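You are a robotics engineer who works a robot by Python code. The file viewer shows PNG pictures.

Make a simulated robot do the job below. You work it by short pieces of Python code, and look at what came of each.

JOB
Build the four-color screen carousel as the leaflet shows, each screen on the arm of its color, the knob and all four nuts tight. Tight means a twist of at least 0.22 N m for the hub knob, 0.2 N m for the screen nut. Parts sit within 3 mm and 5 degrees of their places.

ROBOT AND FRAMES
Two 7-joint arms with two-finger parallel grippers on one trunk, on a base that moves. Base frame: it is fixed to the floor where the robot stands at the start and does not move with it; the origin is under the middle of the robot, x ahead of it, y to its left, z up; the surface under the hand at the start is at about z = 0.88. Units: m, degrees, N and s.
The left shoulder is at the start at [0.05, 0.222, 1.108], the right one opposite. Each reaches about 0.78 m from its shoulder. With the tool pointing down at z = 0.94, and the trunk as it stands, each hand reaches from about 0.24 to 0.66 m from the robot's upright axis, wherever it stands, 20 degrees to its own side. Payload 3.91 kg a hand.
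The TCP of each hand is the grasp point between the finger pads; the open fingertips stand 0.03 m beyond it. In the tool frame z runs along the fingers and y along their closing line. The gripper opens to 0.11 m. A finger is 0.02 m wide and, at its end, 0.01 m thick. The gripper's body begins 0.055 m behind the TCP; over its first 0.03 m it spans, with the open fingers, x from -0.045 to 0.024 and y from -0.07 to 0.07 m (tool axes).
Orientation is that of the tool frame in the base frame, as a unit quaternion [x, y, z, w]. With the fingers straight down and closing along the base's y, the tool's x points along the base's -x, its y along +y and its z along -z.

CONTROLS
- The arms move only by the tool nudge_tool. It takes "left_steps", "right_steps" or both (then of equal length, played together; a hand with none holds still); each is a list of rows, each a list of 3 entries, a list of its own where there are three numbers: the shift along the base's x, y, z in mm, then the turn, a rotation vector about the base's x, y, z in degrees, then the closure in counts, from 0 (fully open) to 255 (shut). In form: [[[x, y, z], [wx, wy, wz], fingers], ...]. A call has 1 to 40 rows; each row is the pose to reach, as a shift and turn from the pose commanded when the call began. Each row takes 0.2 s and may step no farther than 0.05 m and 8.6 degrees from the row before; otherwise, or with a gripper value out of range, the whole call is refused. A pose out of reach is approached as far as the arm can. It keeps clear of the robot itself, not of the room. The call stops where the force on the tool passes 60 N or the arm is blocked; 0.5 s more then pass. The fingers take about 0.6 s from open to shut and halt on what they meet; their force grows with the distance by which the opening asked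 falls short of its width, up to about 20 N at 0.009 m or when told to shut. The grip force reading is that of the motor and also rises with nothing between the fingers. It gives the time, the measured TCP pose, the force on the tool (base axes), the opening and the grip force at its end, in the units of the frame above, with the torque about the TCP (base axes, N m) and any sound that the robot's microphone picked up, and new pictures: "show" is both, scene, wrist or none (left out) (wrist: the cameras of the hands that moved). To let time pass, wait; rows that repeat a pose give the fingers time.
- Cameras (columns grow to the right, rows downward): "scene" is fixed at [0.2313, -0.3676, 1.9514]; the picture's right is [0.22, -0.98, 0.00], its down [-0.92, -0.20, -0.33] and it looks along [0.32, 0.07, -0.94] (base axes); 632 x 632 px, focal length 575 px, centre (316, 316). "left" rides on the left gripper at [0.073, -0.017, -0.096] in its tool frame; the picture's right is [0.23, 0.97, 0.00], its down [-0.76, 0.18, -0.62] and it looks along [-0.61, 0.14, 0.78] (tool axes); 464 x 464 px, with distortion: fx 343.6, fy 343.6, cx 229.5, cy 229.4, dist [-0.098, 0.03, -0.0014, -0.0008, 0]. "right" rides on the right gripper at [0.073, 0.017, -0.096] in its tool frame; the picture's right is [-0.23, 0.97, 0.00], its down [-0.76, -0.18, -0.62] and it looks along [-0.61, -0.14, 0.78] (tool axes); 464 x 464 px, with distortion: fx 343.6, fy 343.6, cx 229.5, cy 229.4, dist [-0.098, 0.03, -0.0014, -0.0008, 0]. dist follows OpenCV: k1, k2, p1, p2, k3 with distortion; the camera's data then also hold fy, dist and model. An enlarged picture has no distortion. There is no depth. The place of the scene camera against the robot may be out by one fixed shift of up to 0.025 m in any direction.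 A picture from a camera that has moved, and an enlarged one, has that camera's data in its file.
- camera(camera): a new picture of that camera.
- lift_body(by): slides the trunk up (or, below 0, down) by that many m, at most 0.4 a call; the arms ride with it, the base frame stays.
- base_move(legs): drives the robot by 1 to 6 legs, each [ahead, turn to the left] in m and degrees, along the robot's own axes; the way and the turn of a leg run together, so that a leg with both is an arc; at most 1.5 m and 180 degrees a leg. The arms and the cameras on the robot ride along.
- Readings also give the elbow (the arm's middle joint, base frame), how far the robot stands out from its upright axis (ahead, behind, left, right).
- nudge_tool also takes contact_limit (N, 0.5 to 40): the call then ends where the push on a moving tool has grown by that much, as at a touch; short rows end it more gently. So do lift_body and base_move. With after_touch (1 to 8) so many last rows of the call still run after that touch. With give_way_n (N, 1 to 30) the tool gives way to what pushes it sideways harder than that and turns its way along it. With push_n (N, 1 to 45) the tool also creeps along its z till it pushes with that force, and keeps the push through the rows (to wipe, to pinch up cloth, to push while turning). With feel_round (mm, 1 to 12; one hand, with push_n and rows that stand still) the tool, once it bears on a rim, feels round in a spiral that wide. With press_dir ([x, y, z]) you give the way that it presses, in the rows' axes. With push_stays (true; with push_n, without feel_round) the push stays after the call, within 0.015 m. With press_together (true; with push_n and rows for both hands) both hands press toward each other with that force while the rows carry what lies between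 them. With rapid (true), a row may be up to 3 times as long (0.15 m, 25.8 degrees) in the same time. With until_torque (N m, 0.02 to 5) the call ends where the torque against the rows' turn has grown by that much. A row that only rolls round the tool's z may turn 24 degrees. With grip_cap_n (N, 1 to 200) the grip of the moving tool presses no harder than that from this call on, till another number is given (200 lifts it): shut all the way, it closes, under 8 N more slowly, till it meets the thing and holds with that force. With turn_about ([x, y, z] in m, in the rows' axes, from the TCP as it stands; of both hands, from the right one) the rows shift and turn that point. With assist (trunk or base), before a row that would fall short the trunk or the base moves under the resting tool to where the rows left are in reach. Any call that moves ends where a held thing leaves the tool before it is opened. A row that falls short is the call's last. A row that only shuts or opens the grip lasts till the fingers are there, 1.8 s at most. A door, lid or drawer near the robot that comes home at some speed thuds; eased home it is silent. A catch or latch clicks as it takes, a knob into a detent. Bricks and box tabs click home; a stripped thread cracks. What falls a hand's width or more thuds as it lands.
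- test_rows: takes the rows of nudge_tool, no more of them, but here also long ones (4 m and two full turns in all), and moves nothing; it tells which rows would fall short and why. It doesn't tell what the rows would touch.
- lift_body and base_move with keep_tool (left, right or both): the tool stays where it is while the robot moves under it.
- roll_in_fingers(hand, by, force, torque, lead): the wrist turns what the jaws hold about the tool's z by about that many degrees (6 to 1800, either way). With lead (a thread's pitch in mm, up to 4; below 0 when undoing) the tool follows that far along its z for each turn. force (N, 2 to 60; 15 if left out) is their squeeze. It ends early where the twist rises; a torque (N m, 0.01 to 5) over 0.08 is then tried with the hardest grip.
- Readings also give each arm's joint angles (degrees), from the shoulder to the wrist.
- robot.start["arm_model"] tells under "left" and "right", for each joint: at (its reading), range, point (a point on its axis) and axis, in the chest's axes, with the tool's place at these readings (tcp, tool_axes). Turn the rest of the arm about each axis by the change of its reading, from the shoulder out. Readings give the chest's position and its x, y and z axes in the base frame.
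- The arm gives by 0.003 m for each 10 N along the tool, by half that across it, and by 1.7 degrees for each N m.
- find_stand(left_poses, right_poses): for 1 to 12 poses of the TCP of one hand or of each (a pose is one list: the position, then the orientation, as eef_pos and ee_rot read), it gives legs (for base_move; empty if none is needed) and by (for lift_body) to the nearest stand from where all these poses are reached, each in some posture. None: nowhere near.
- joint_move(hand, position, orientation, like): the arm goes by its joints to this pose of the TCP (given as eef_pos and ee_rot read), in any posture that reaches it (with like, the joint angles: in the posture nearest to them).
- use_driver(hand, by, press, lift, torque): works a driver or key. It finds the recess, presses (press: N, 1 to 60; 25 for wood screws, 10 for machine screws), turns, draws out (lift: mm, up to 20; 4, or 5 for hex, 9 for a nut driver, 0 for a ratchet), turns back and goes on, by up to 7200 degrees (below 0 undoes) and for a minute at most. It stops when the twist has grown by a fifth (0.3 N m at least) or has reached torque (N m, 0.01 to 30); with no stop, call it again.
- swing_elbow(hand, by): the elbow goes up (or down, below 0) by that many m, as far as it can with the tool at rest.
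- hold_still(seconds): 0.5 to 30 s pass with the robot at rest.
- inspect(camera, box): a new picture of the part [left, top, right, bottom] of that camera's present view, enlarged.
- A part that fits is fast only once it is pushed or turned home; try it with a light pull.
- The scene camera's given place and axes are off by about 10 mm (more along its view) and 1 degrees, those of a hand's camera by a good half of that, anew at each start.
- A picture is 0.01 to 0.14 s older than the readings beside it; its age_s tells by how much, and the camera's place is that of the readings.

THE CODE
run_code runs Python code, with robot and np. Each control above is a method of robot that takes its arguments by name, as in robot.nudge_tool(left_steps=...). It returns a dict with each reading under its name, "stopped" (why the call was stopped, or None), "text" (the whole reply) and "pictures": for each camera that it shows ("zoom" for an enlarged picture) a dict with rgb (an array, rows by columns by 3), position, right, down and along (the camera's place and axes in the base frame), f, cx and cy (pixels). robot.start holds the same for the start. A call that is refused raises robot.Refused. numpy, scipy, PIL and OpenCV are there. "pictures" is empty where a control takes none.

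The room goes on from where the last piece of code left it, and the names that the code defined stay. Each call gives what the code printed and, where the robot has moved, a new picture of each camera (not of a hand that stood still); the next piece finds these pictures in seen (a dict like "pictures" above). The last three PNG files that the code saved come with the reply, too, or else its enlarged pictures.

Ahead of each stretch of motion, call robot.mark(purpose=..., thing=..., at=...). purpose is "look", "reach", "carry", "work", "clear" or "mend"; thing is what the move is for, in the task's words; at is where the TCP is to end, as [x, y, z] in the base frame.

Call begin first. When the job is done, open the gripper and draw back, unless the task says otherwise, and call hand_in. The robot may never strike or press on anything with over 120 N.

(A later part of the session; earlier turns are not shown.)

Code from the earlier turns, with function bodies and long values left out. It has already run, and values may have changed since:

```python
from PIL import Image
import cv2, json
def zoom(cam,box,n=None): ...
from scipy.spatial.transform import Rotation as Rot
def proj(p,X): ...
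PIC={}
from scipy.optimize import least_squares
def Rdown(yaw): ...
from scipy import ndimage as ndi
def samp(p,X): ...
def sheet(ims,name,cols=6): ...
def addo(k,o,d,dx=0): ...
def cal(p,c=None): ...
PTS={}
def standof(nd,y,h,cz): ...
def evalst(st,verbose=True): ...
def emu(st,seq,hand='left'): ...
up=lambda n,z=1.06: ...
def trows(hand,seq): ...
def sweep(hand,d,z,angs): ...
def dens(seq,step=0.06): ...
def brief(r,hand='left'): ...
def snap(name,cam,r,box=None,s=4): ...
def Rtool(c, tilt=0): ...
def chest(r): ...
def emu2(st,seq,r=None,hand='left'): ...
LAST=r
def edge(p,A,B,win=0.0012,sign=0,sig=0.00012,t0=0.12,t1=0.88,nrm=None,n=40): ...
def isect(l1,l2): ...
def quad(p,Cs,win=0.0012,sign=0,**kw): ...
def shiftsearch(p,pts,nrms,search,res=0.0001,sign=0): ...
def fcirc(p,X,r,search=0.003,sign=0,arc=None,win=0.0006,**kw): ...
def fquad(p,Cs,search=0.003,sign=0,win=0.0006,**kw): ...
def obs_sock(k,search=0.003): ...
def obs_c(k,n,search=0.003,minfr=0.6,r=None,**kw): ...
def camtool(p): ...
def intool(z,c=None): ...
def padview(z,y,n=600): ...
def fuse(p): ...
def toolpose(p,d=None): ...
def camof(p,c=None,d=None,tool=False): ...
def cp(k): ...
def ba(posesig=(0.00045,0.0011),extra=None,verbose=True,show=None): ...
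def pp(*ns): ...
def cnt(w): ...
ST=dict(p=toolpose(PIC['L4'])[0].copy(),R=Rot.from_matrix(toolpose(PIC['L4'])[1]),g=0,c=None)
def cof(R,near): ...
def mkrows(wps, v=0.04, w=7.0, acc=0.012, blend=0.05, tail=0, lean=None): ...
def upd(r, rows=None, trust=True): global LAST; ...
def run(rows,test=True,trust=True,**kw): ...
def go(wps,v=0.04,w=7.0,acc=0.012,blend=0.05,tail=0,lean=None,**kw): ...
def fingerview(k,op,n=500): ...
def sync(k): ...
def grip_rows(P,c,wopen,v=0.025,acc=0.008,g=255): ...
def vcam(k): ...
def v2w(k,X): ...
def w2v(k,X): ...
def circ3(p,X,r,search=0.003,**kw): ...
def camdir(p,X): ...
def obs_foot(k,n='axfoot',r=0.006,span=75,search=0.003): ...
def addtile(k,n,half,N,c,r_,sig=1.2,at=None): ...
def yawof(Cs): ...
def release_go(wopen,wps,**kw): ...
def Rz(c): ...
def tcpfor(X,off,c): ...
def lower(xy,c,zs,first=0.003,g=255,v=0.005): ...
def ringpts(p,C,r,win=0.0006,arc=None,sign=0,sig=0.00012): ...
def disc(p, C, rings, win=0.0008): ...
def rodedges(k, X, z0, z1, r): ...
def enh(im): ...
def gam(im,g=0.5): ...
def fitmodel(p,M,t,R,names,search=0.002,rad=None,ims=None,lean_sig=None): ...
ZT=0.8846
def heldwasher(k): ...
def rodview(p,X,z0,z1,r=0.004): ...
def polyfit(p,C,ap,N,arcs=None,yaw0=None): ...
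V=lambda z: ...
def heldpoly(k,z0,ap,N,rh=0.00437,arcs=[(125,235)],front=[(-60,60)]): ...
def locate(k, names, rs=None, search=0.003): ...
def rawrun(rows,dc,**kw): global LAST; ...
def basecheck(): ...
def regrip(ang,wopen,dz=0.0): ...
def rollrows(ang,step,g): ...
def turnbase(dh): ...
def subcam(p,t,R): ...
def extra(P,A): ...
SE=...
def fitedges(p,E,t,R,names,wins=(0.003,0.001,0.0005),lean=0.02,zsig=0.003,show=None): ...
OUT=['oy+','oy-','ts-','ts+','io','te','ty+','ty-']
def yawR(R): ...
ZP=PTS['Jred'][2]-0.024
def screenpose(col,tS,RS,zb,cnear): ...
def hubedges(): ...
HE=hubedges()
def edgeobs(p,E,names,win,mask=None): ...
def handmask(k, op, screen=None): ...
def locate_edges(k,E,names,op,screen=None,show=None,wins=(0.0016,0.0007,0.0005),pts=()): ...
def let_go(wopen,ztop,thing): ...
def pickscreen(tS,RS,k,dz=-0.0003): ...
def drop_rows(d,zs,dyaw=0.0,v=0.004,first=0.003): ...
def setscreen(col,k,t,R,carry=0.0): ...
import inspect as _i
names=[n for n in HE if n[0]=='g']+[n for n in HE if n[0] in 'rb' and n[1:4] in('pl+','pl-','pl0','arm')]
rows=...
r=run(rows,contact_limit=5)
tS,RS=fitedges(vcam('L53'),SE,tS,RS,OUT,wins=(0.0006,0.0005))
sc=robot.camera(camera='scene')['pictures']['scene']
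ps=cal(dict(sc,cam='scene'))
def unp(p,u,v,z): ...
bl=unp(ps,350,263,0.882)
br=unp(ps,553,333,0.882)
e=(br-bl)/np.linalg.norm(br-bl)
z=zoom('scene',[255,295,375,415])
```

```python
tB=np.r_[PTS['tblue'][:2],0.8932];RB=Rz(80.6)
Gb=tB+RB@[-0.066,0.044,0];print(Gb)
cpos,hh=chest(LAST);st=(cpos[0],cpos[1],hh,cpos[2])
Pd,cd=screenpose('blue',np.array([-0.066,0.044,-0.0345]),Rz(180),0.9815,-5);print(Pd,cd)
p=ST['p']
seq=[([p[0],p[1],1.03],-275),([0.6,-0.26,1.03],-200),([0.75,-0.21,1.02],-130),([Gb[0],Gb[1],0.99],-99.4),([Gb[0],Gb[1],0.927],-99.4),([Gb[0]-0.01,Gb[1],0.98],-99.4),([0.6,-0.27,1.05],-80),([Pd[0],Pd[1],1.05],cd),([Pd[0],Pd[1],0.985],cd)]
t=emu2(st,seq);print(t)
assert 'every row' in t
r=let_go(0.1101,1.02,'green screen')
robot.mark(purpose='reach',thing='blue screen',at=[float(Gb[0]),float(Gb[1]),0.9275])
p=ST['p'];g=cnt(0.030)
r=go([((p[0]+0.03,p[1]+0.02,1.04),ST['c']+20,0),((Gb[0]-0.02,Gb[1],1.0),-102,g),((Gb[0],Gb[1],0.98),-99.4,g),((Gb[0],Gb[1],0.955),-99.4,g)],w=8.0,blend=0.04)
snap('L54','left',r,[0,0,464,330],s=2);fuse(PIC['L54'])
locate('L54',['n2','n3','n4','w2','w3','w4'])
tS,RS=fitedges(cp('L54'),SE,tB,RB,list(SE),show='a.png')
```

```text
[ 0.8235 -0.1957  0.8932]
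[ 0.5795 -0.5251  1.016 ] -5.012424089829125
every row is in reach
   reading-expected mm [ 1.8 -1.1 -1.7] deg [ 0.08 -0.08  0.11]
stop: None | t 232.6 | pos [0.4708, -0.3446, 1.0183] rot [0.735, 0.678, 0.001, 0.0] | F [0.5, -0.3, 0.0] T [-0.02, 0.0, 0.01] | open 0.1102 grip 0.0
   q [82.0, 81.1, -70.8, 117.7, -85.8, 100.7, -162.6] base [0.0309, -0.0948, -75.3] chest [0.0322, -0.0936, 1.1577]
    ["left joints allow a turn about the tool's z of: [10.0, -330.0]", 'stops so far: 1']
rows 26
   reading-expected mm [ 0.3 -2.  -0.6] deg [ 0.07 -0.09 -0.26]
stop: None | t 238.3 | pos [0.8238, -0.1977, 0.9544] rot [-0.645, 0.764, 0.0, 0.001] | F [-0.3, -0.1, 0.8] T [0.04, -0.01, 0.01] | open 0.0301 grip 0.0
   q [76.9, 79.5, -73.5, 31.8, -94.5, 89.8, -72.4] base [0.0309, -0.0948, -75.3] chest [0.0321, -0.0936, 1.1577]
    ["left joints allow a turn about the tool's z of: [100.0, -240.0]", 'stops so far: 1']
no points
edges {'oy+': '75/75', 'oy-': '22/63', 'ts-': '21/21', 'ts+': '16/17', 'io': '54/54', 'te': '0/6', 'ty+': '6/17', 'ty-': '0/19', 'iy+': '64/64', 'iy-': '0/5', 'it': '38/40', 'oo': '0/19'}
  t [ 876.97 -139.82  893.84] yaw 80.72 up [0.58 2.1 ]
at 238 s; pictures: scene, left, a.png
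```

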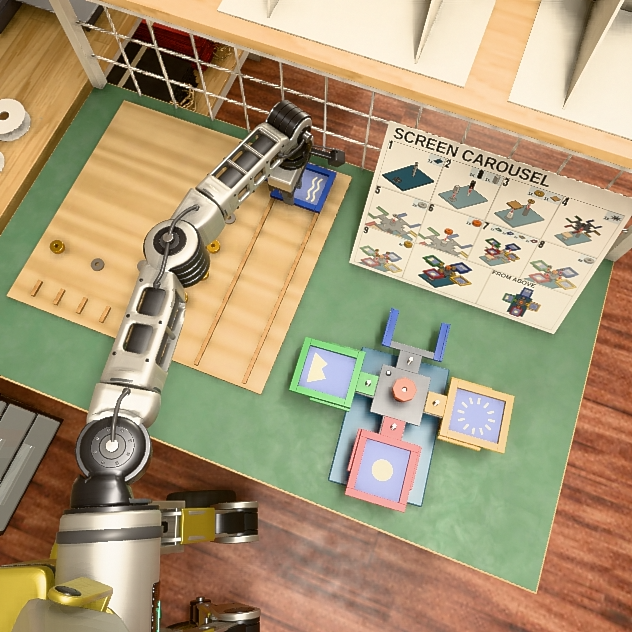

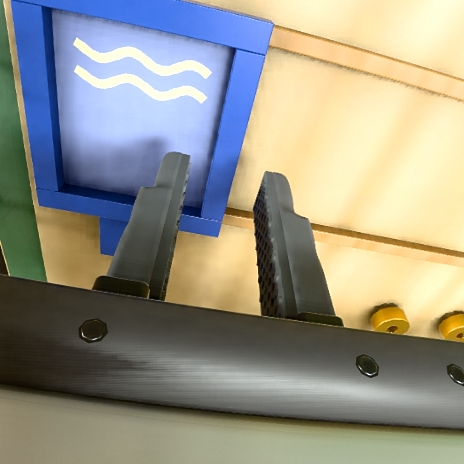

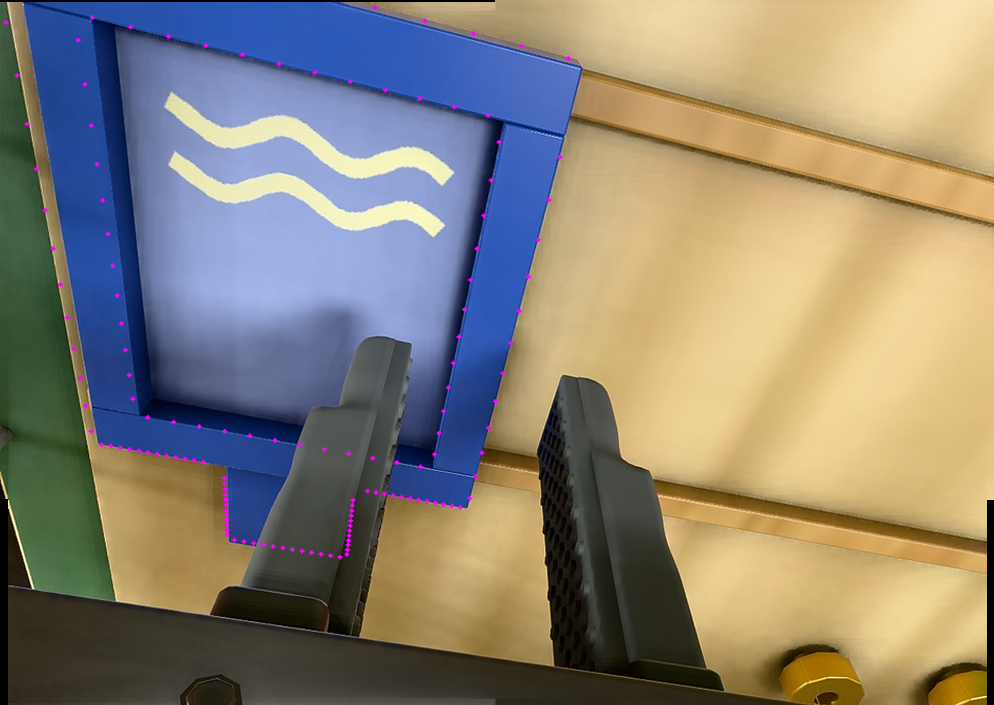

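```python
t1,R1=fitedges(cp('L54'),SE,tB,RB,['oy+','iy+','ts-','ts+','io','it'],lean=0.001,zsig=0.0002)
t1,R1=fitedges(cp('L54'),SE,t1,R1,['oy+','iy+','ts-','ts+','io','it','oy-','iy-','ty-'],wins=(0.0012,0.0006,0.0005),lean=0.005,zsig=0.002,show='a.png')
```

```text
edges {'oy+': '75/75', 'iy+': '64/64', 'ts-': '21/21', 'ts+': '16/17', 'io': '53/53', 'it': '37/40'}
  t [ 876.97 -139.75  893.84] yaw 80.71 up [0.56 1.96]
edges {'oy+': '75/75', 'iy+': '64/64', 'ts-': '21/21', 'ts+': '16/17', 'io': '53/53', 'it': '38/40', 'oy-': '20/62', 'iy-': '0/0', 'ty-': '0/19'}
  t [ 876.93 -139.92  893.87] yaw 80.75 up [0.63 2.24]
at 238 s; pictures: a.png
```

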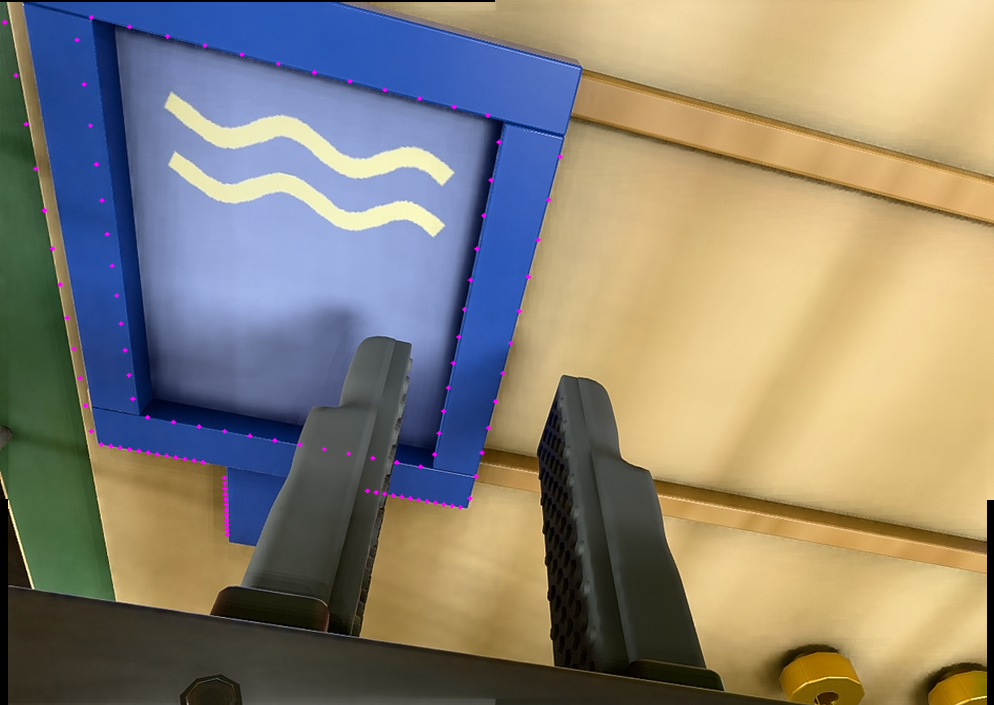

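```python
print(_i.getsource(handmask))
def fitedges2(p,E,t,R,names,wins=(0.002,0.001,0.0005),lean=0.003,zsig=0.001,mask=None,show=None,thr=0.35):
    t0,R0_=t.copy(),R.copy()
    for win in wins:
        q=subcam(p,t,R);rays=[];mod=[];ids=[];uvs=[]
        for n in names:
            A,B=map(np.array,E[n]);d=(B-A)/np.linalg.norm(B-A);nn=np.array([-d[1],d[0],0]);ts=np.linspace(0,1,max(12,int(np.linalg.norm(B-A)/0.0012)))
            st=0.00004;ds=np.arange(-win-0.0005,win+0.0005,st);P=(A+ts[:,None]*(B-A))[:,None,:]+ds[None,:,None]*nn
            uv=proj(q,P[:,len(ds)//2]);vis=(uv[:,0]>15)&(uv[:,0]<p['rgb'].shape[1]-15)&(uv[:,1]>15)&(uv[:,1]<p['rgb'].shape[0]-15)
            g=np.linalg.norm(ndi.gaussian_filter1d(samp(q,P),3,axis=1,order=1,mode='nearest'),axis=2);g[:,np.abs(ds)>win]=0
            for i in np.where(vis&(g.max(1)>thr))[0]:
                if mask is not None and mask[int(uv[i,1]),int(uv[i,0])]: continue
                X=t+R@P[i,g[i].argmax()];rays.append(X-p['position']);mod.append(np.r_[A,nn]);ids.append(n);uvs.append(proj(p,X))
        rays=np.array(rays);mod=np.array(mod);ids=np.array(ids);w=np.array([1/np.sqrt(max(1,(ids==n).sum()/4)) for n in ids])
        def f(x,raw=False):
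            R2=Rot.from_rotvec(x[3:]).as_matrix()@R;o=R2.T@(p['position']-x[:3]);d=rays@R2
            X=o+d*((mod[:,2]-o[2])/d[:,2])[:,None];e=((X-mod[:,:3])*mod[:,3:]).sum(1)
            if raw: return e
            rv=Rot.from_matrix(R2@R0_.T).as_rotvec();e=e/max(0.00015,win/5);e=np.sign(e)*np.sqrt(2*np.log1p(e*e/2))
            return np.r_[e*w,rv[:2]/lean,(x[2]-t0[2])/zsig]
        s=least_squares(f,np.r_[t,0,0,0],x_scale=[1e-3]*3+[1e-2]*3)
        e=f(s.x,True);t=s.x[:3];R=Rot.from_rotvec(s.x[3:]).as_matrix()@R
    print('edges',{n:'%.2f(%d)'%(np.median(e[ids==n])*1000,(ids==n).sum()) for n in names if (ids==n).any()})
    print('  t',np.round(t*1000,2),'yaw %.2f'%np.degrees(np.arctan2(R[1,0],R[0,0])),'up',np.round(np.degrees(R[:2,2]),2))
    if show:
        im=p['rgb'].copy()
        for n in names:
            A,B=map(np.array,E[n])
            for u in proj(p,t+(A+np.linspace(0,1,12)[:,None]*(B-A))@R.T): cv2.circle(im,(int(u[0]*16),int(u[1]*16)),28,(255,0,255),-1,cv2.LINE_AA,4)
        if mask is not None: im[mask>0]//=2
        Image.fromarray(im).save(show)
    return t,R
m=handmask('L54',r['left_opening'],None);print(m.shape,m.dtype,m.mean())
t1,R1=fitedges2(cp('L54'),SE,tB+[-0.0003,-0.001,0],RB,['oy+','iy+','ts-','ts+','io','it','oy-','iy-','ty-','te'],lean=0.002,zsig=0.0005,mask=m,show='a.png')
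```

```text
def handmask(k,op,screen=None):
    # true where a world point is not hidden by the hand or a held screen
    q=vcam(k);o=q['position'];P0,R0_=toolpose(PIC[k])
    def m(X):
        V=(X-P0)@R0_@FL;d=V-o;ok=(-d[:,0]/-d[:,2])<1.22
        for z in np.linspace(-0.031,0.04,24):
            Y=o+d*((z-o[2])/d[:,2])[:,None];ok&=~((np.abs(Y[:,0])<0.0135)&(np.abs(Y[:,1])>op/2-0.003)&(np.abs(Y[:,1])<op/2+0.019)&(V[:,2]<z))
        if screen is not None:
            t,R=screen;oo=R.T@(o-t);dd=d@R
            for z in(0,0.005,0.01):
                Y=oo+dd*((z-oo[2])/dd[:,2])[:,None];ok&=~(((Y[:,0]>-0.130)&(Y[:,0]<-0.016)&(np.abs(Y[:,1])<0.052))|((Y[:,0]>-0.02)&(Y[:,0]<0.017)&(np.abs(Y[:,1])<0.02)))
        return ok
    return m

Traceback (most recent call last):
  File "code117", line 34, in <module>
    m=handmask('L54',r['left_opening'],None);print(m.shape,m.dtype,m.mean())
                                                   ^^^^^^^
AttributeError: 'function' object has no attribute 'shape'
at 238 s; pictures: none, as the robot has not moved
```

```python
def maskimg(k,op):
    p=cp(k);H_,W_=p['rgb'].shape[:2];u,v=np.meshgrid(np.arange(0,W_,2),np.arange(0,H_,2))
    d=((u.ravel()[:,None]-p['cx'])*p['right']+(v.ravel()[:,None]-p['cy'])*p['down'])/p['f']+p['along']
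    X=p['position']+d*(0.3/np.abs(d[:,2]))[:,None]
    ok=handmask(k,op,None)(X).reshape(u.shape)
    return cv2.resize((~ok).astype(np.uint8),(W_,H_),interpolation=cv2.INTER_NEAREST)
m=maskimg('L54',r['left_opening'])
t1,R1=fitedges2(cp('L54'),SE,tB+[-0.0003,-0.001,0],RB,['oy+','iy+','ts-','ts+','io','it','oy-','iy-','ty-','te'],lean=0.002,zsig=0.0005,mask=m,show='a.png')
```

```text
edges {'oy+': '0.03(75)', 'iy+': '-0.28(64)', 'ts-': '0.08(21)', 'ts+': '-0.02(12)', 'io': '0.19(58)', 'it': '-0.16(27)', 'oy-': '0.23(75)', 'iy-': '-0.08(64)', 'ty-': '0.10(15)'}
  t [ 876.9  -138.2   893.19] yaw 80.66 up [ 0.13 -0.09]
at 238 s; pictures: a.png
```

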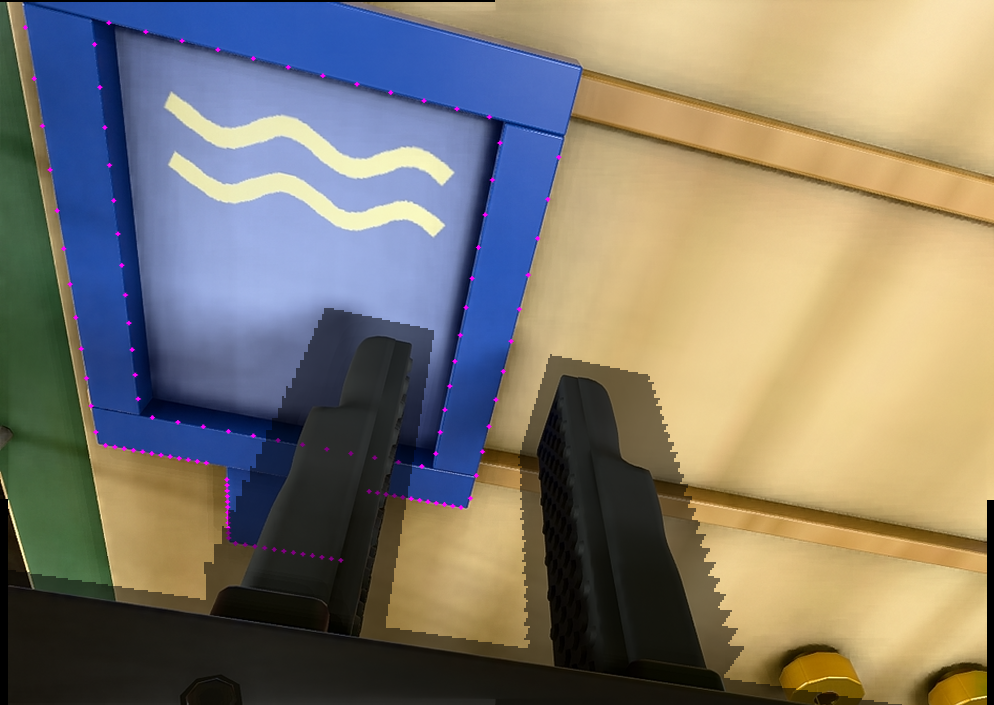

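```python
sync('L54')
G=t1+Rz(yawR(R1))@[-0.067,0.044,0];c=yawR(R1)-180
r=run(grip_rows([G[0],G[1],0.9277],c,0.030,v=0.012,acc=0.005))
snap('L55','left',r,[0,0,464,320],s=2);fuse(PIC['L55'])
m=maskimg('L55',r['left_opening'])
EB=['oy+','iy+','ts-','ts+','io','it','oy-','iy-','ty-','te']
tS,RS=fitedges2(vcam('L55'),SE,np.array([-0.067,0.044,-0.0342]),Rz(180),EB,lean=0.004,zsig=0.001,mask=m,show='a.png');sync('L55')
```

```text
sync mm [-0.67  0.24 -0.25] tilt deg [0.12 0.07]
   reading-expected mm [ 0.6  1.  -1. ] deg [-0.1  -0.24  0.17]
stop: None | t 240.2 | pos [0.8232, -0.1962, 0.9267] rot [-0.648, 0.761, -0.002, 0.001] | F [1.1, -0.4, 0.6] T [-0.05, 0.0, 0.03] | open 0.0117 grip 20.0
   q [71.2, 79.1, -73.9, 31.3, -89.7, 85.6, -72.2] base [0.0309, -0.0948, -75.3] chest [0.0321, -0.0937, 1.1577]
    ["left joints allow a turn about the tool's z of: [100.0, -240.0]", 'stops so far: 1']
edges {'oy+': '0.12(35)', 'iy+': '-0.18(25)', 'ts-': '0.11(21)', 'io': '0.03(58)', 'it': '-0.16(38)', 'oy-': '-0.19(19)', 'iy-': '0.29(60)', 'ty-': '0.15(17)'}
  t [-65.76  44.37 -34.08] yaw 179.93 up [0.02 0.19]
sync mm [0.13 0.94 0.29] tilt deg [ 0.15 -0.16]
at 240 s; pictures: scene, left, a.png
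```

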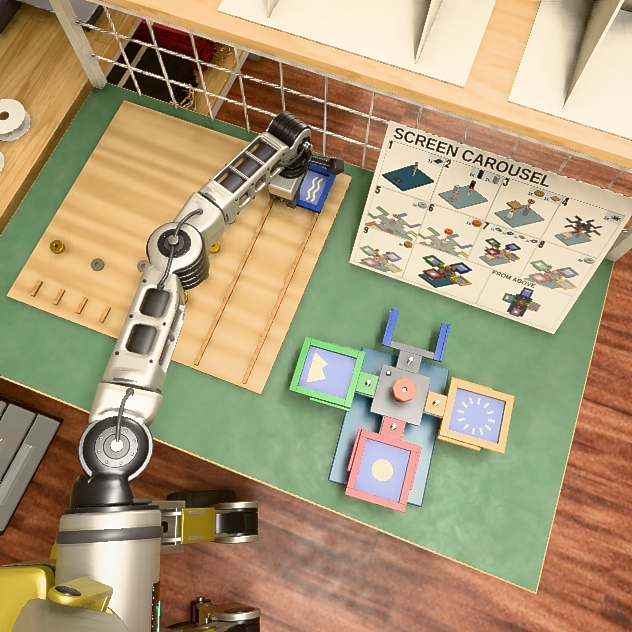

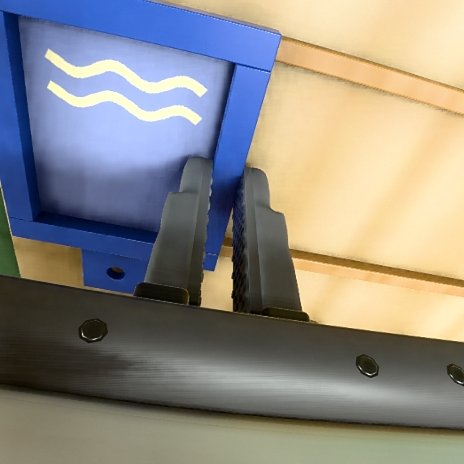

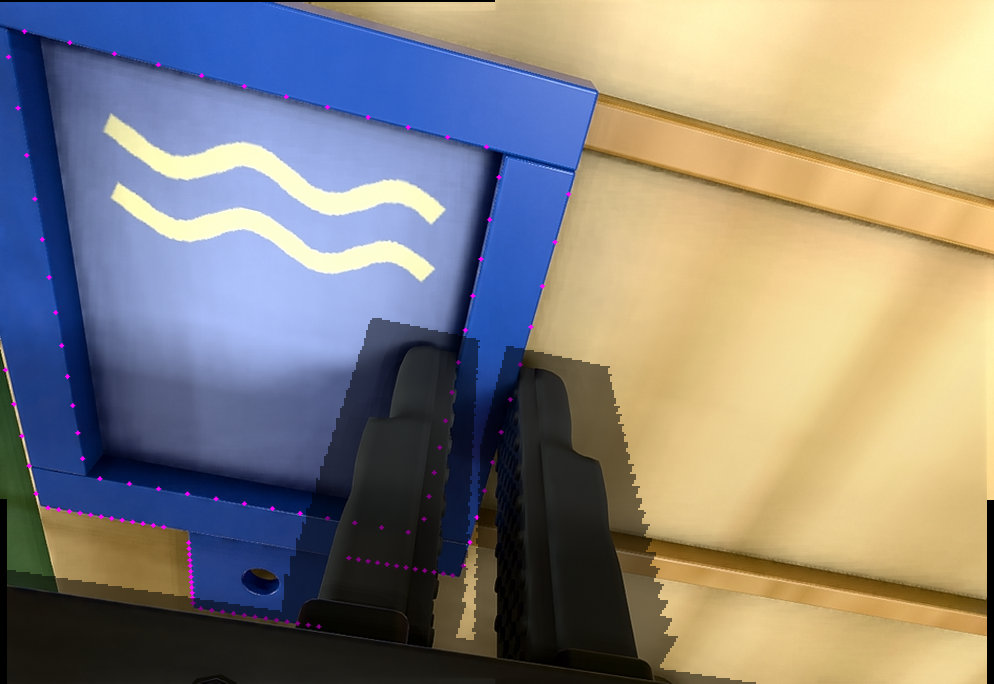

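```python
Pd,cd=screenpose('blue',tS,RS,0.9815,-5);print(Pd,cd)
robot.mark(purpose='carry',thing='blue screen',at=[float(Pd[0]),float(Pd[1]),0.987])
p=ST['p'];c=ST['c']
r=go([((p[0]-0.002,p[1],p[2]+0.025),c,255)],v=0.015,acc=0.005)
snap('L56','left',r,[0,0,464,320],s=2);fuse(PIC['L56'])
tS,RS=fitedges2(vcam('L56'),SE,tS,RS,EB,lean=0.03,zsig=0.003,mask=m,show='a.png')
```

```text
[ 0.5793 -0.5254  1.0156] -4.940012810384189
rows 5
   reading-expected mm [ 1.  -1.5 -1. ] deg [-0.17 -0.15  0.03]
stop: None | t 241.5 | pos [0.8219, -0.1975, 0.9517] rot [-0.648, 0.761, -0.002, 0.0] | F [1.1, -0.4, -1.7] T [0.0, 0.03, -0.02] | open 0.0117 grip 20.3
   q [75.5, 80.6, -72.8, 33.9, -93.6, 89.4, -70.9] base [0.0309, -0.0948, -75.3] chest [0.0322, -0.0936, 1.1577]
    ["left joints allow a turn about the tool's z of: [100.0, -240.0]", 'stops so far: 1']
edges {'oy+': '0.16(35)', 'iy+': '-0.11(24)', 'ts-': '0.11(21)', 'io': '0.04(58)', 'it': '-0.08(38)', 'oy-': '-0.12(21)', 'iy-': '0.10(60)', 'ty-': '0.12(17)'}
  t [-65.86  44.11 -33.83] yaw -179.93 up [0.26 0.67]
at 242 s; pictures: scene, left, a.png
```

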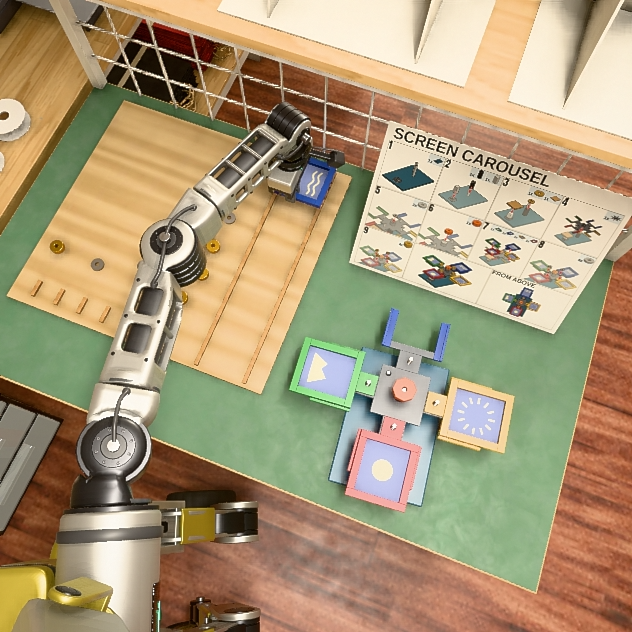

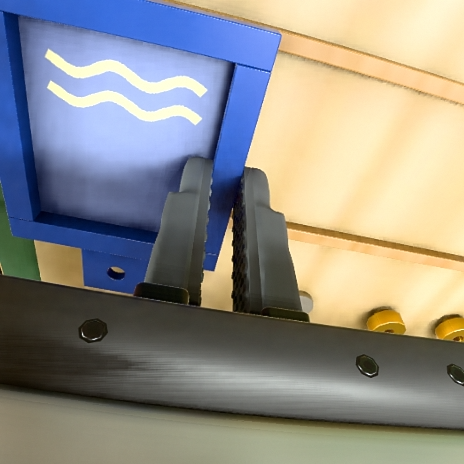

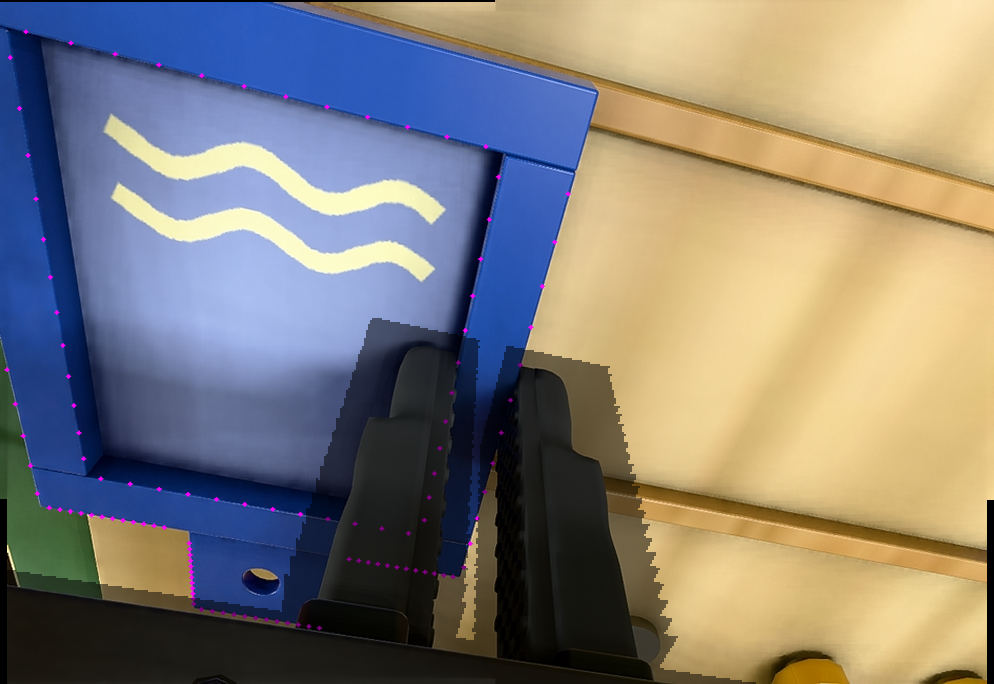

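```python
tS=np.array([-0.0658,0.0442,-0.0341]);RS=Rz(180)
Pd,cd=screenpose('blue',tS,RS,0.9815,-5);print(Pd,cd)
p=ST['p'];c=ST['c']
wps=[((p[0]-0.05,p[1]-0.002,1.0),c+2,255),((0.615,-0.25,1.048),-72,255),((Pd[0],Pd[1],1.048),cd,255),(Pd,cd,255)]
rows=mkrows(wps,v=0.035,w=7,acc=0.009,blend=0.08)
def leafdist(X):
    e1=(br-bl)/np.linalg.norm(br-bl);e2=np.array([0.145,-0.022,0.263]);e2/=np.linalg.norm(e2);d=X-bl
    a=np.clip(d@e1,0,0.42);b=np.clip(d@e2,0,0.31);return np.linalg.norm(d-a*e1-b*e2)
dm=[]
for a in rows:
    P=p+np.array(a[0])/1000;Rr=Rz(c+a[1][2])
    dm.append(min(leafdist(P+Rr@o) for o in [np.array(x) for x in [(0.063,0.095,-0.03),(0.063,-0.006,-0.03),(-0.048,0.095,-0.03),(0.1,0.02,0.11),(0.085,0.02,0.085)]]))
print(len(rows),'least gap to leaflet',min(dm))
assert min(dm)>0.04
r=run(rows)
snap('L57','left',r,[0,0,464,320],s=2);fuse(PIC['L57'])
t2,R2=fitedges2(vcam('L57'),SE,tS,RS,EB,wins=(0.0007,0.0005),lean=0.01,zsig=0.001,mask=m)
names=[n for n in HE if n[0]=='b']+[n for n in HE if n[0] in 'gy' and n[1:4] in('pl+','pl-','pl0','arm')]
locate_edges('L57',HE,names,r['left_opening'],(tS,RS),show='a.png');sync('L57')
print('hole',(v2w('L57',tS)-PTS['Jblue'])*1000)
```

```text
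[ 0.5793 -0.5253  1.0156] -5.012424089829125
21 least gap to leaflet 0.053604828941105284
   reading-expected mm [-0.5 -1.  -0. ] deg [-0.24 -0.22 -0.03]
stop: None | t 246.2 | pos [0.5788, -0.5263, 1.0156] rot [0.999, -0.044, 0.002, 0.002] | F [0.4, 0.0, -0.6] T [-0.04, -0.01, -0.05] | open 0.0117 grip 20.1
   q [85.6, 45.2, -68.2, 51.5, -104.4, 102.1, 74.3] base [0.0309, -0.0948, -75.3] chest [0.0322, -0.0936, 1.1577]
    ["left joints allow a turn about the tool's z of: [240.0, -100.0]", 'stops so far: 1']
edges {'oy+': '0.12(35)', 'iy+': '-0.07(24)', 'ts-': '0.06(21)', 'io': '-0.01(58)', 'it': '-0.09(38)', 'oy-': '-0.00(21)', 'iy-': '0.01(61)', 'ty-': '0.01(17)'}
  t [-65.91  44.1  -33.85] yaw -179.94 up [0.33 0.69]
locate {'garm-': '-0.06(25)', 'gpl-': '-0.00(11)', 'gpl0': '0.04(9)', 'yarm+': '-0.05(3)'} d [ 0.14 -0.2  -0.26] [ 0.01 -0.01  0.02]
sync mm [-0.23 -0.53 -0.22] tilt deg [ 0.23 -0.34]
hole [-0.28   -1.2321  4.637 ]
at 246 s; pictures: scene, left, a.png
```

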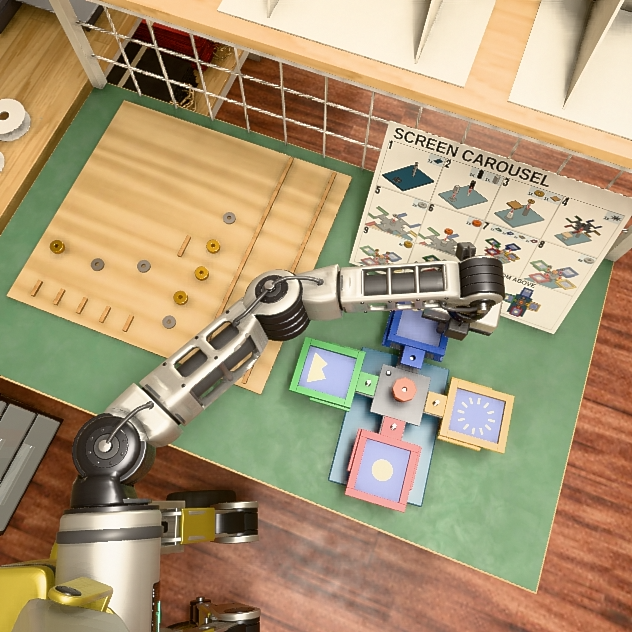

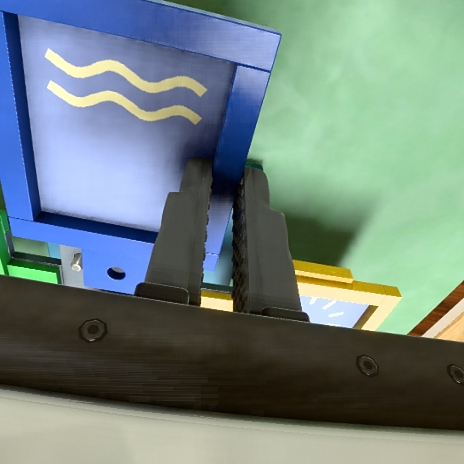

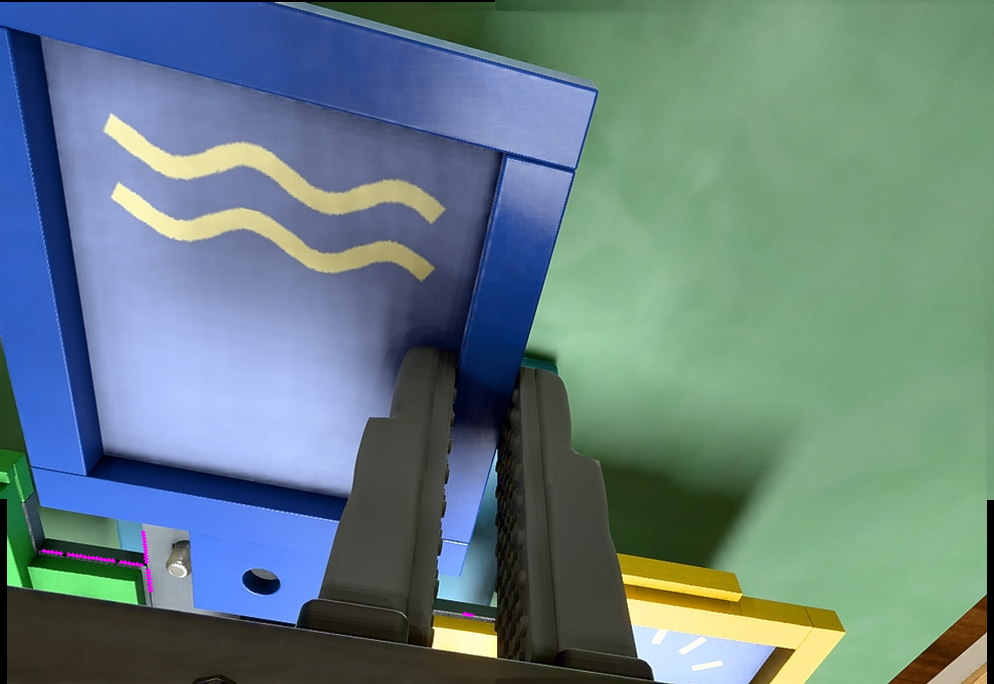

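```python
r=setscreen('blue','L58',tS,RS,carry=np.array([0.0,-0.0003]))
locate_edges('L58',HE,names,r['left_opening'],(tS,RS),show='a.png');sync('L58')
print('hole',(v2w('L58',tS)-np.r_[PTS['Jblue'][:2],ZP])*1000)
```

```text
shift [  0.5    1.13 -29.13] yaw 0.09465509354374024
   reading-expected mm [ 1.  -0.8  1.7] deg [ 0.46  0.23 -0.15]
stop: None | t 248.5 | pos [0.5803, -0.5264, 0.9871] rot [0.999, -0.045, 0.0, -0.001] | F [0.3, -0.6, -0.8] T [-0.09, 0.02, 0.01] | open 0.0117 grip 19.9
   q [82.5, 45.5, -68.5, 51.6, -104.4, 99.2, 74.2] base [0.0309, -0.0948, -75.3] chest [0.0322, -0.0937, 1.1577]
    ["left joints allow a turn about the tool's z of: [240.0, -100.0]", 'stops so far: 1']
screen bottom over seat mm 0.8400556761232192 hole [0.4907 0.2538]
sync mm [0.05 0.52 1.2 ] tilt deg [0.05 0.09]
locate {'bpl+': '0.02(14)', 'blipo-': '0.10(8)', 'gpl-': '-0.12(1)'} d [ 0.27 -0.8   0.13] [-0.01 -0.01 -0.03]
sync mm [ 0.27 -0.8   0.13] tilt deg [0.06 0.08]
hole [ 0.7923 -0.5183  0.9536]
at 248 s; pictures: scene, left, a.png
```

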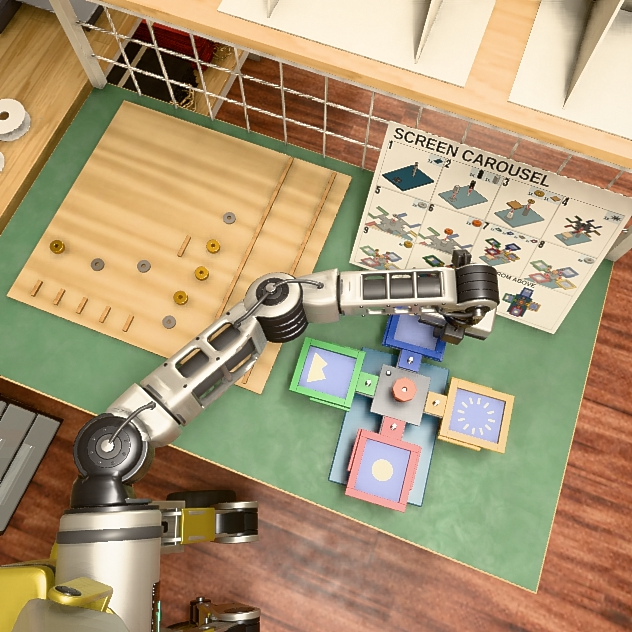

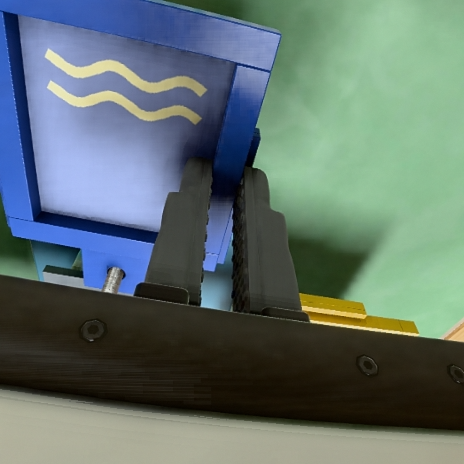

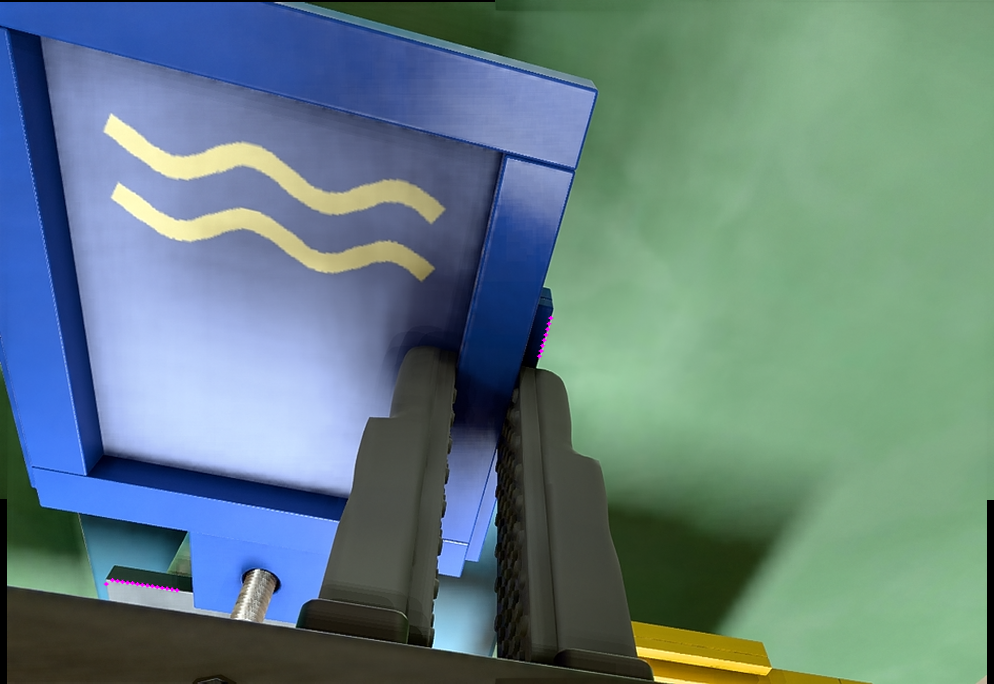

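```python
dh=16.0;b0=np.array(LAST['robot x, y, heading'][:2])
cpos,hh=chest(LAST);st2=(cpos[0],cpos[1],hh+dh,cpos[2])
J=lambda col:PTS['J'+col]
seq=[(np.r_[PTS['w2'][:2],0.96],-5),(np.r_[PTS['w2'][:2],0.915],-5),(np.r_[J('blue')[:2],1.04],-5),(np.r_[J('blue')[:2],0.987],-5),(np.r_[PTS['w1'][:2],0.96],-5),(np.r_[PTS['w1'][:2],0.915],-5),(np.r_[J('red')[:2],1.05],-5),(np.r_[J('red')[:2],0.987],-5),(np.r_[PTS['n1'][:2],0.96],-5),(np.r_[PTS['n1'][:2],0.917],-5),(np.r_[J('yellow')[:2],1.06],-95),(np.r_[J('yellow')[:2],0.987],-95)]
for s_ in (seq[:4],seq[4:8],seq[8:]): print(emu2(st2,s_))
```

```text
every row is in reach
every row is in reach
every row is in reach
at 248 s; pictures: scene
```

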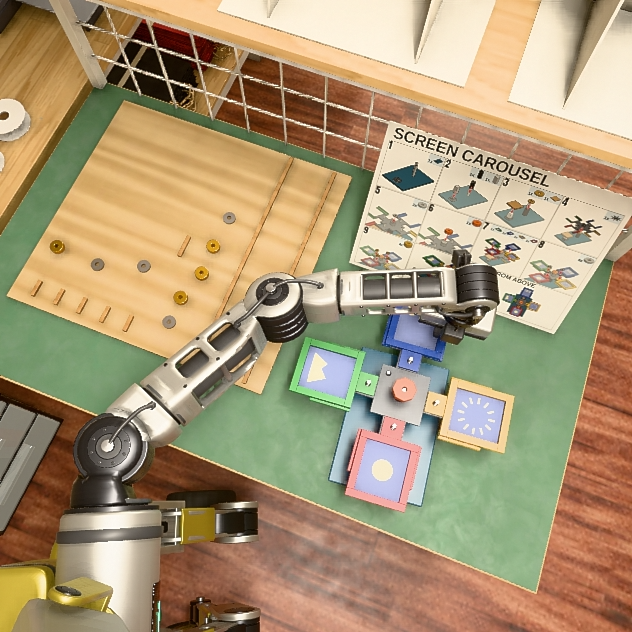

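```python
r=let_go(0.030,1.02,'blue screen')
T=PTS['w2'];pre=np.r_[b0+(Rz(-dh)@np.r_[T[:2]-b0,0])[:2],0.96]
robot.mark(purpose='reach',thing='grey washer',at=[float(T[0]),float(T[1]),0.9155])
p=ST['p'];g=cnt(0.037)
r=go([((p[0]+0.002,p[1]+0.06,1.04),-6,g),((pre[0]-0.01,pre[1]-0.07,1.0),-19,g),(pre,-5-dh,g)],v=0.042)
r=turnbase(dh)
snap('L59','left',r,[0,0,464,330],s=2);fuse(PIC['L59']);Image.fromarray(PIC['L59']['rgb']).save('a.png')
locate('L59',['w1','w2','w4','n3','n4','n2'])
```

```text
reading-expected mm [ 1.5  1.8 -0.6] deg [ 0.11 -0.01  0.05]
stop: None | t 250.2 | pos [0.5813, -0.5243, 1.0194] rot [0.999, -0.045, 0.0, -0.001] | F [0.1, -0.3, -0.2] T [0.0, 0.0, -0.01] | open 0.0294 grip 0.0
   q [86.2, 45.1, -68.3, 50.8, -104.5, 102.9, 73.7] base [0.0309, -0.0948, -75.3] chest [0.0322, -0.0936, 1.1577]
    ["left joints allow a turn about the tool's z of: [240.0, -100.0]", 'stops so far: 1']
rows 14
   reading-expected mm [ 0.1  0.2 -1.6] deg [-0.3   0.29  0.38]
stop: None | t 253.2 | pos [0.6448, -0.1047, 0.9584] rot [0.984, -0.179, -0.002, 0.003] | F [-0.6, 0.6, -0.8] T [-0.03, -0.02, 0.02] | open 0.0373 grip 0.0
   q [74.6, 124.6, -86.3, 105.7, -83.6, 78.9, 35.4] base [0.0309, -0.0948, -75.3] chest [0.0328, -0.0939, 1.1587]
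    ["left joints allow a turn about the tool's z of: [200.0, -140.0]", 'stops so far: 1']
stop: None | t 254.8 | pos [0.6236, 0.0634, 0.9578] rot [0.999, -0.039, -0.001, 0.003] | F [-0.1, -0.1, 0.0] T [-0.01, 0.03, 0.0] | open 0.0373 grip 0.0
   q [74.5, 124.6, -86.2, 105.6, -83.6, 78.9, 35.5] base [0.0342, -0.0936, -59.0] chest [0.0329, -0.0939, 1.1587]
(array([ 0.0329, -0.0939,  1.1587]), np.float64(-59.34184688516933))
locate ['w1', 'w2', 'n3', 'n4'] res px 0.3 d [ 0.85  1.11 -0.58] [ 0.02 -0.02 -0.03]
at 255 s; pictures: scene, right, left, a.png
```

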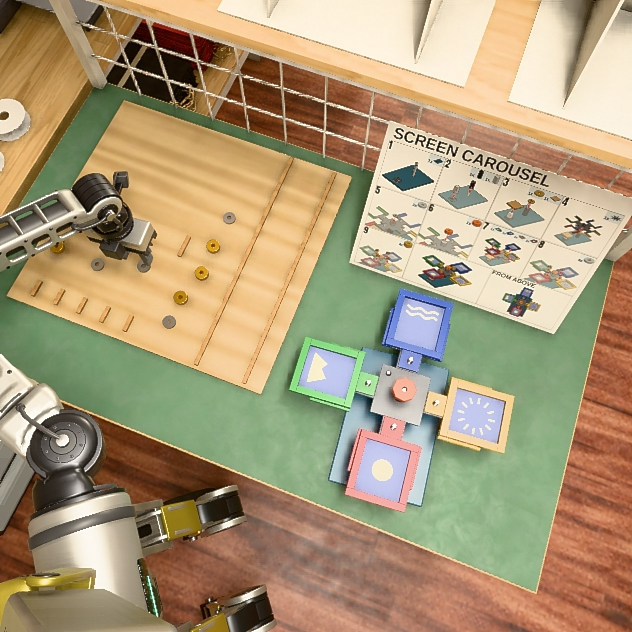

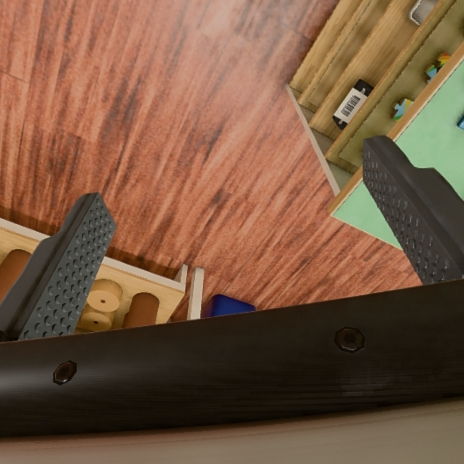

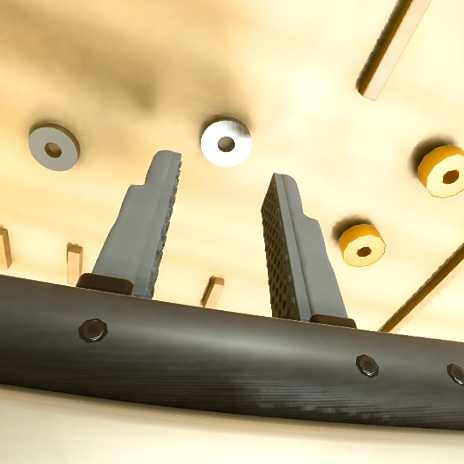

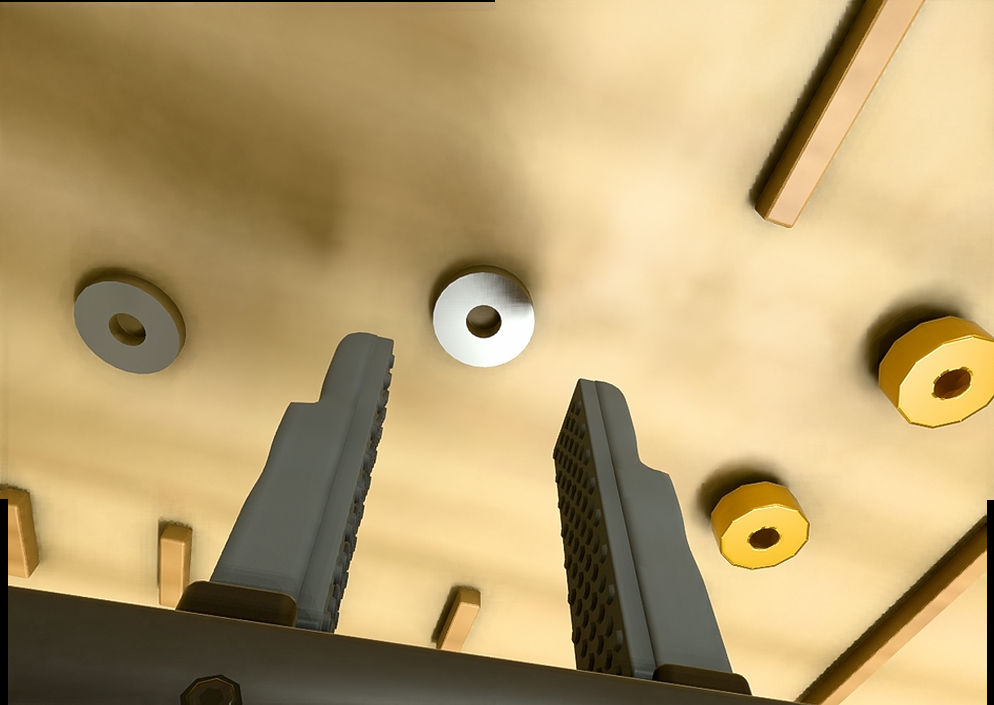

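```python
sync('L59')
snap('S5','scene',None,[280,280,530,520],s=4);Image.fromarray(PIC['S5']['rgb']).save('b.png')
def pickwasher(n,k,c=None):
    T=PTS[n];c=ST['c'] if c is None else c
    r=run(grip_rows([T[0],T[1],ZT+0.0305+0.0008],c,0.037,v=0.018,acc=0.006))
    snap(k,'left',r,[100,60,360,320],s=3);fuse(PIC[k]);Image.fromarray(PIC[k]['rgb']).save('a.png')
    h=heldwasher(k);sync(k);return r,h
r,hW=pickwasher('w2','L60',-5)
```

```text
sync mm [-0.3   2.01 -0.12] tilt deg [-0.09 -0.34]
   reading-expected mm [ 0.7 -0.5  0. ] deg [-0.1   0.23 -0.04]
stop: None | t 256.9 | pos [0.6244, 0.0642, 0.9159] rot [0.999, -0.044, -0.002, 0.001] | F [-1.1, -1.3, 2.7] T [-0.04, 0.04, -0.03] | open 0.0247 grip 19.3
   q [73.4, 122.3, -93.3, 104.8, -85.5, 71.2, 35.8] base [0.0342, -0.0936, -59.0] chest [0.0325, -0.0941, 1.1587]
    ["left joints allow a turn about the tool's z of: [200.0, -130.0]", 'stops so far: 1']
washer in hand [  0.47   0.07 -25.99] [-0.06 -0.34] 0.99
sync mm [-0.45  0.08  0.54] tilt deg [-0.21 -0.03]
at 257 s; pictures: scene, left, b.png, a.png
```

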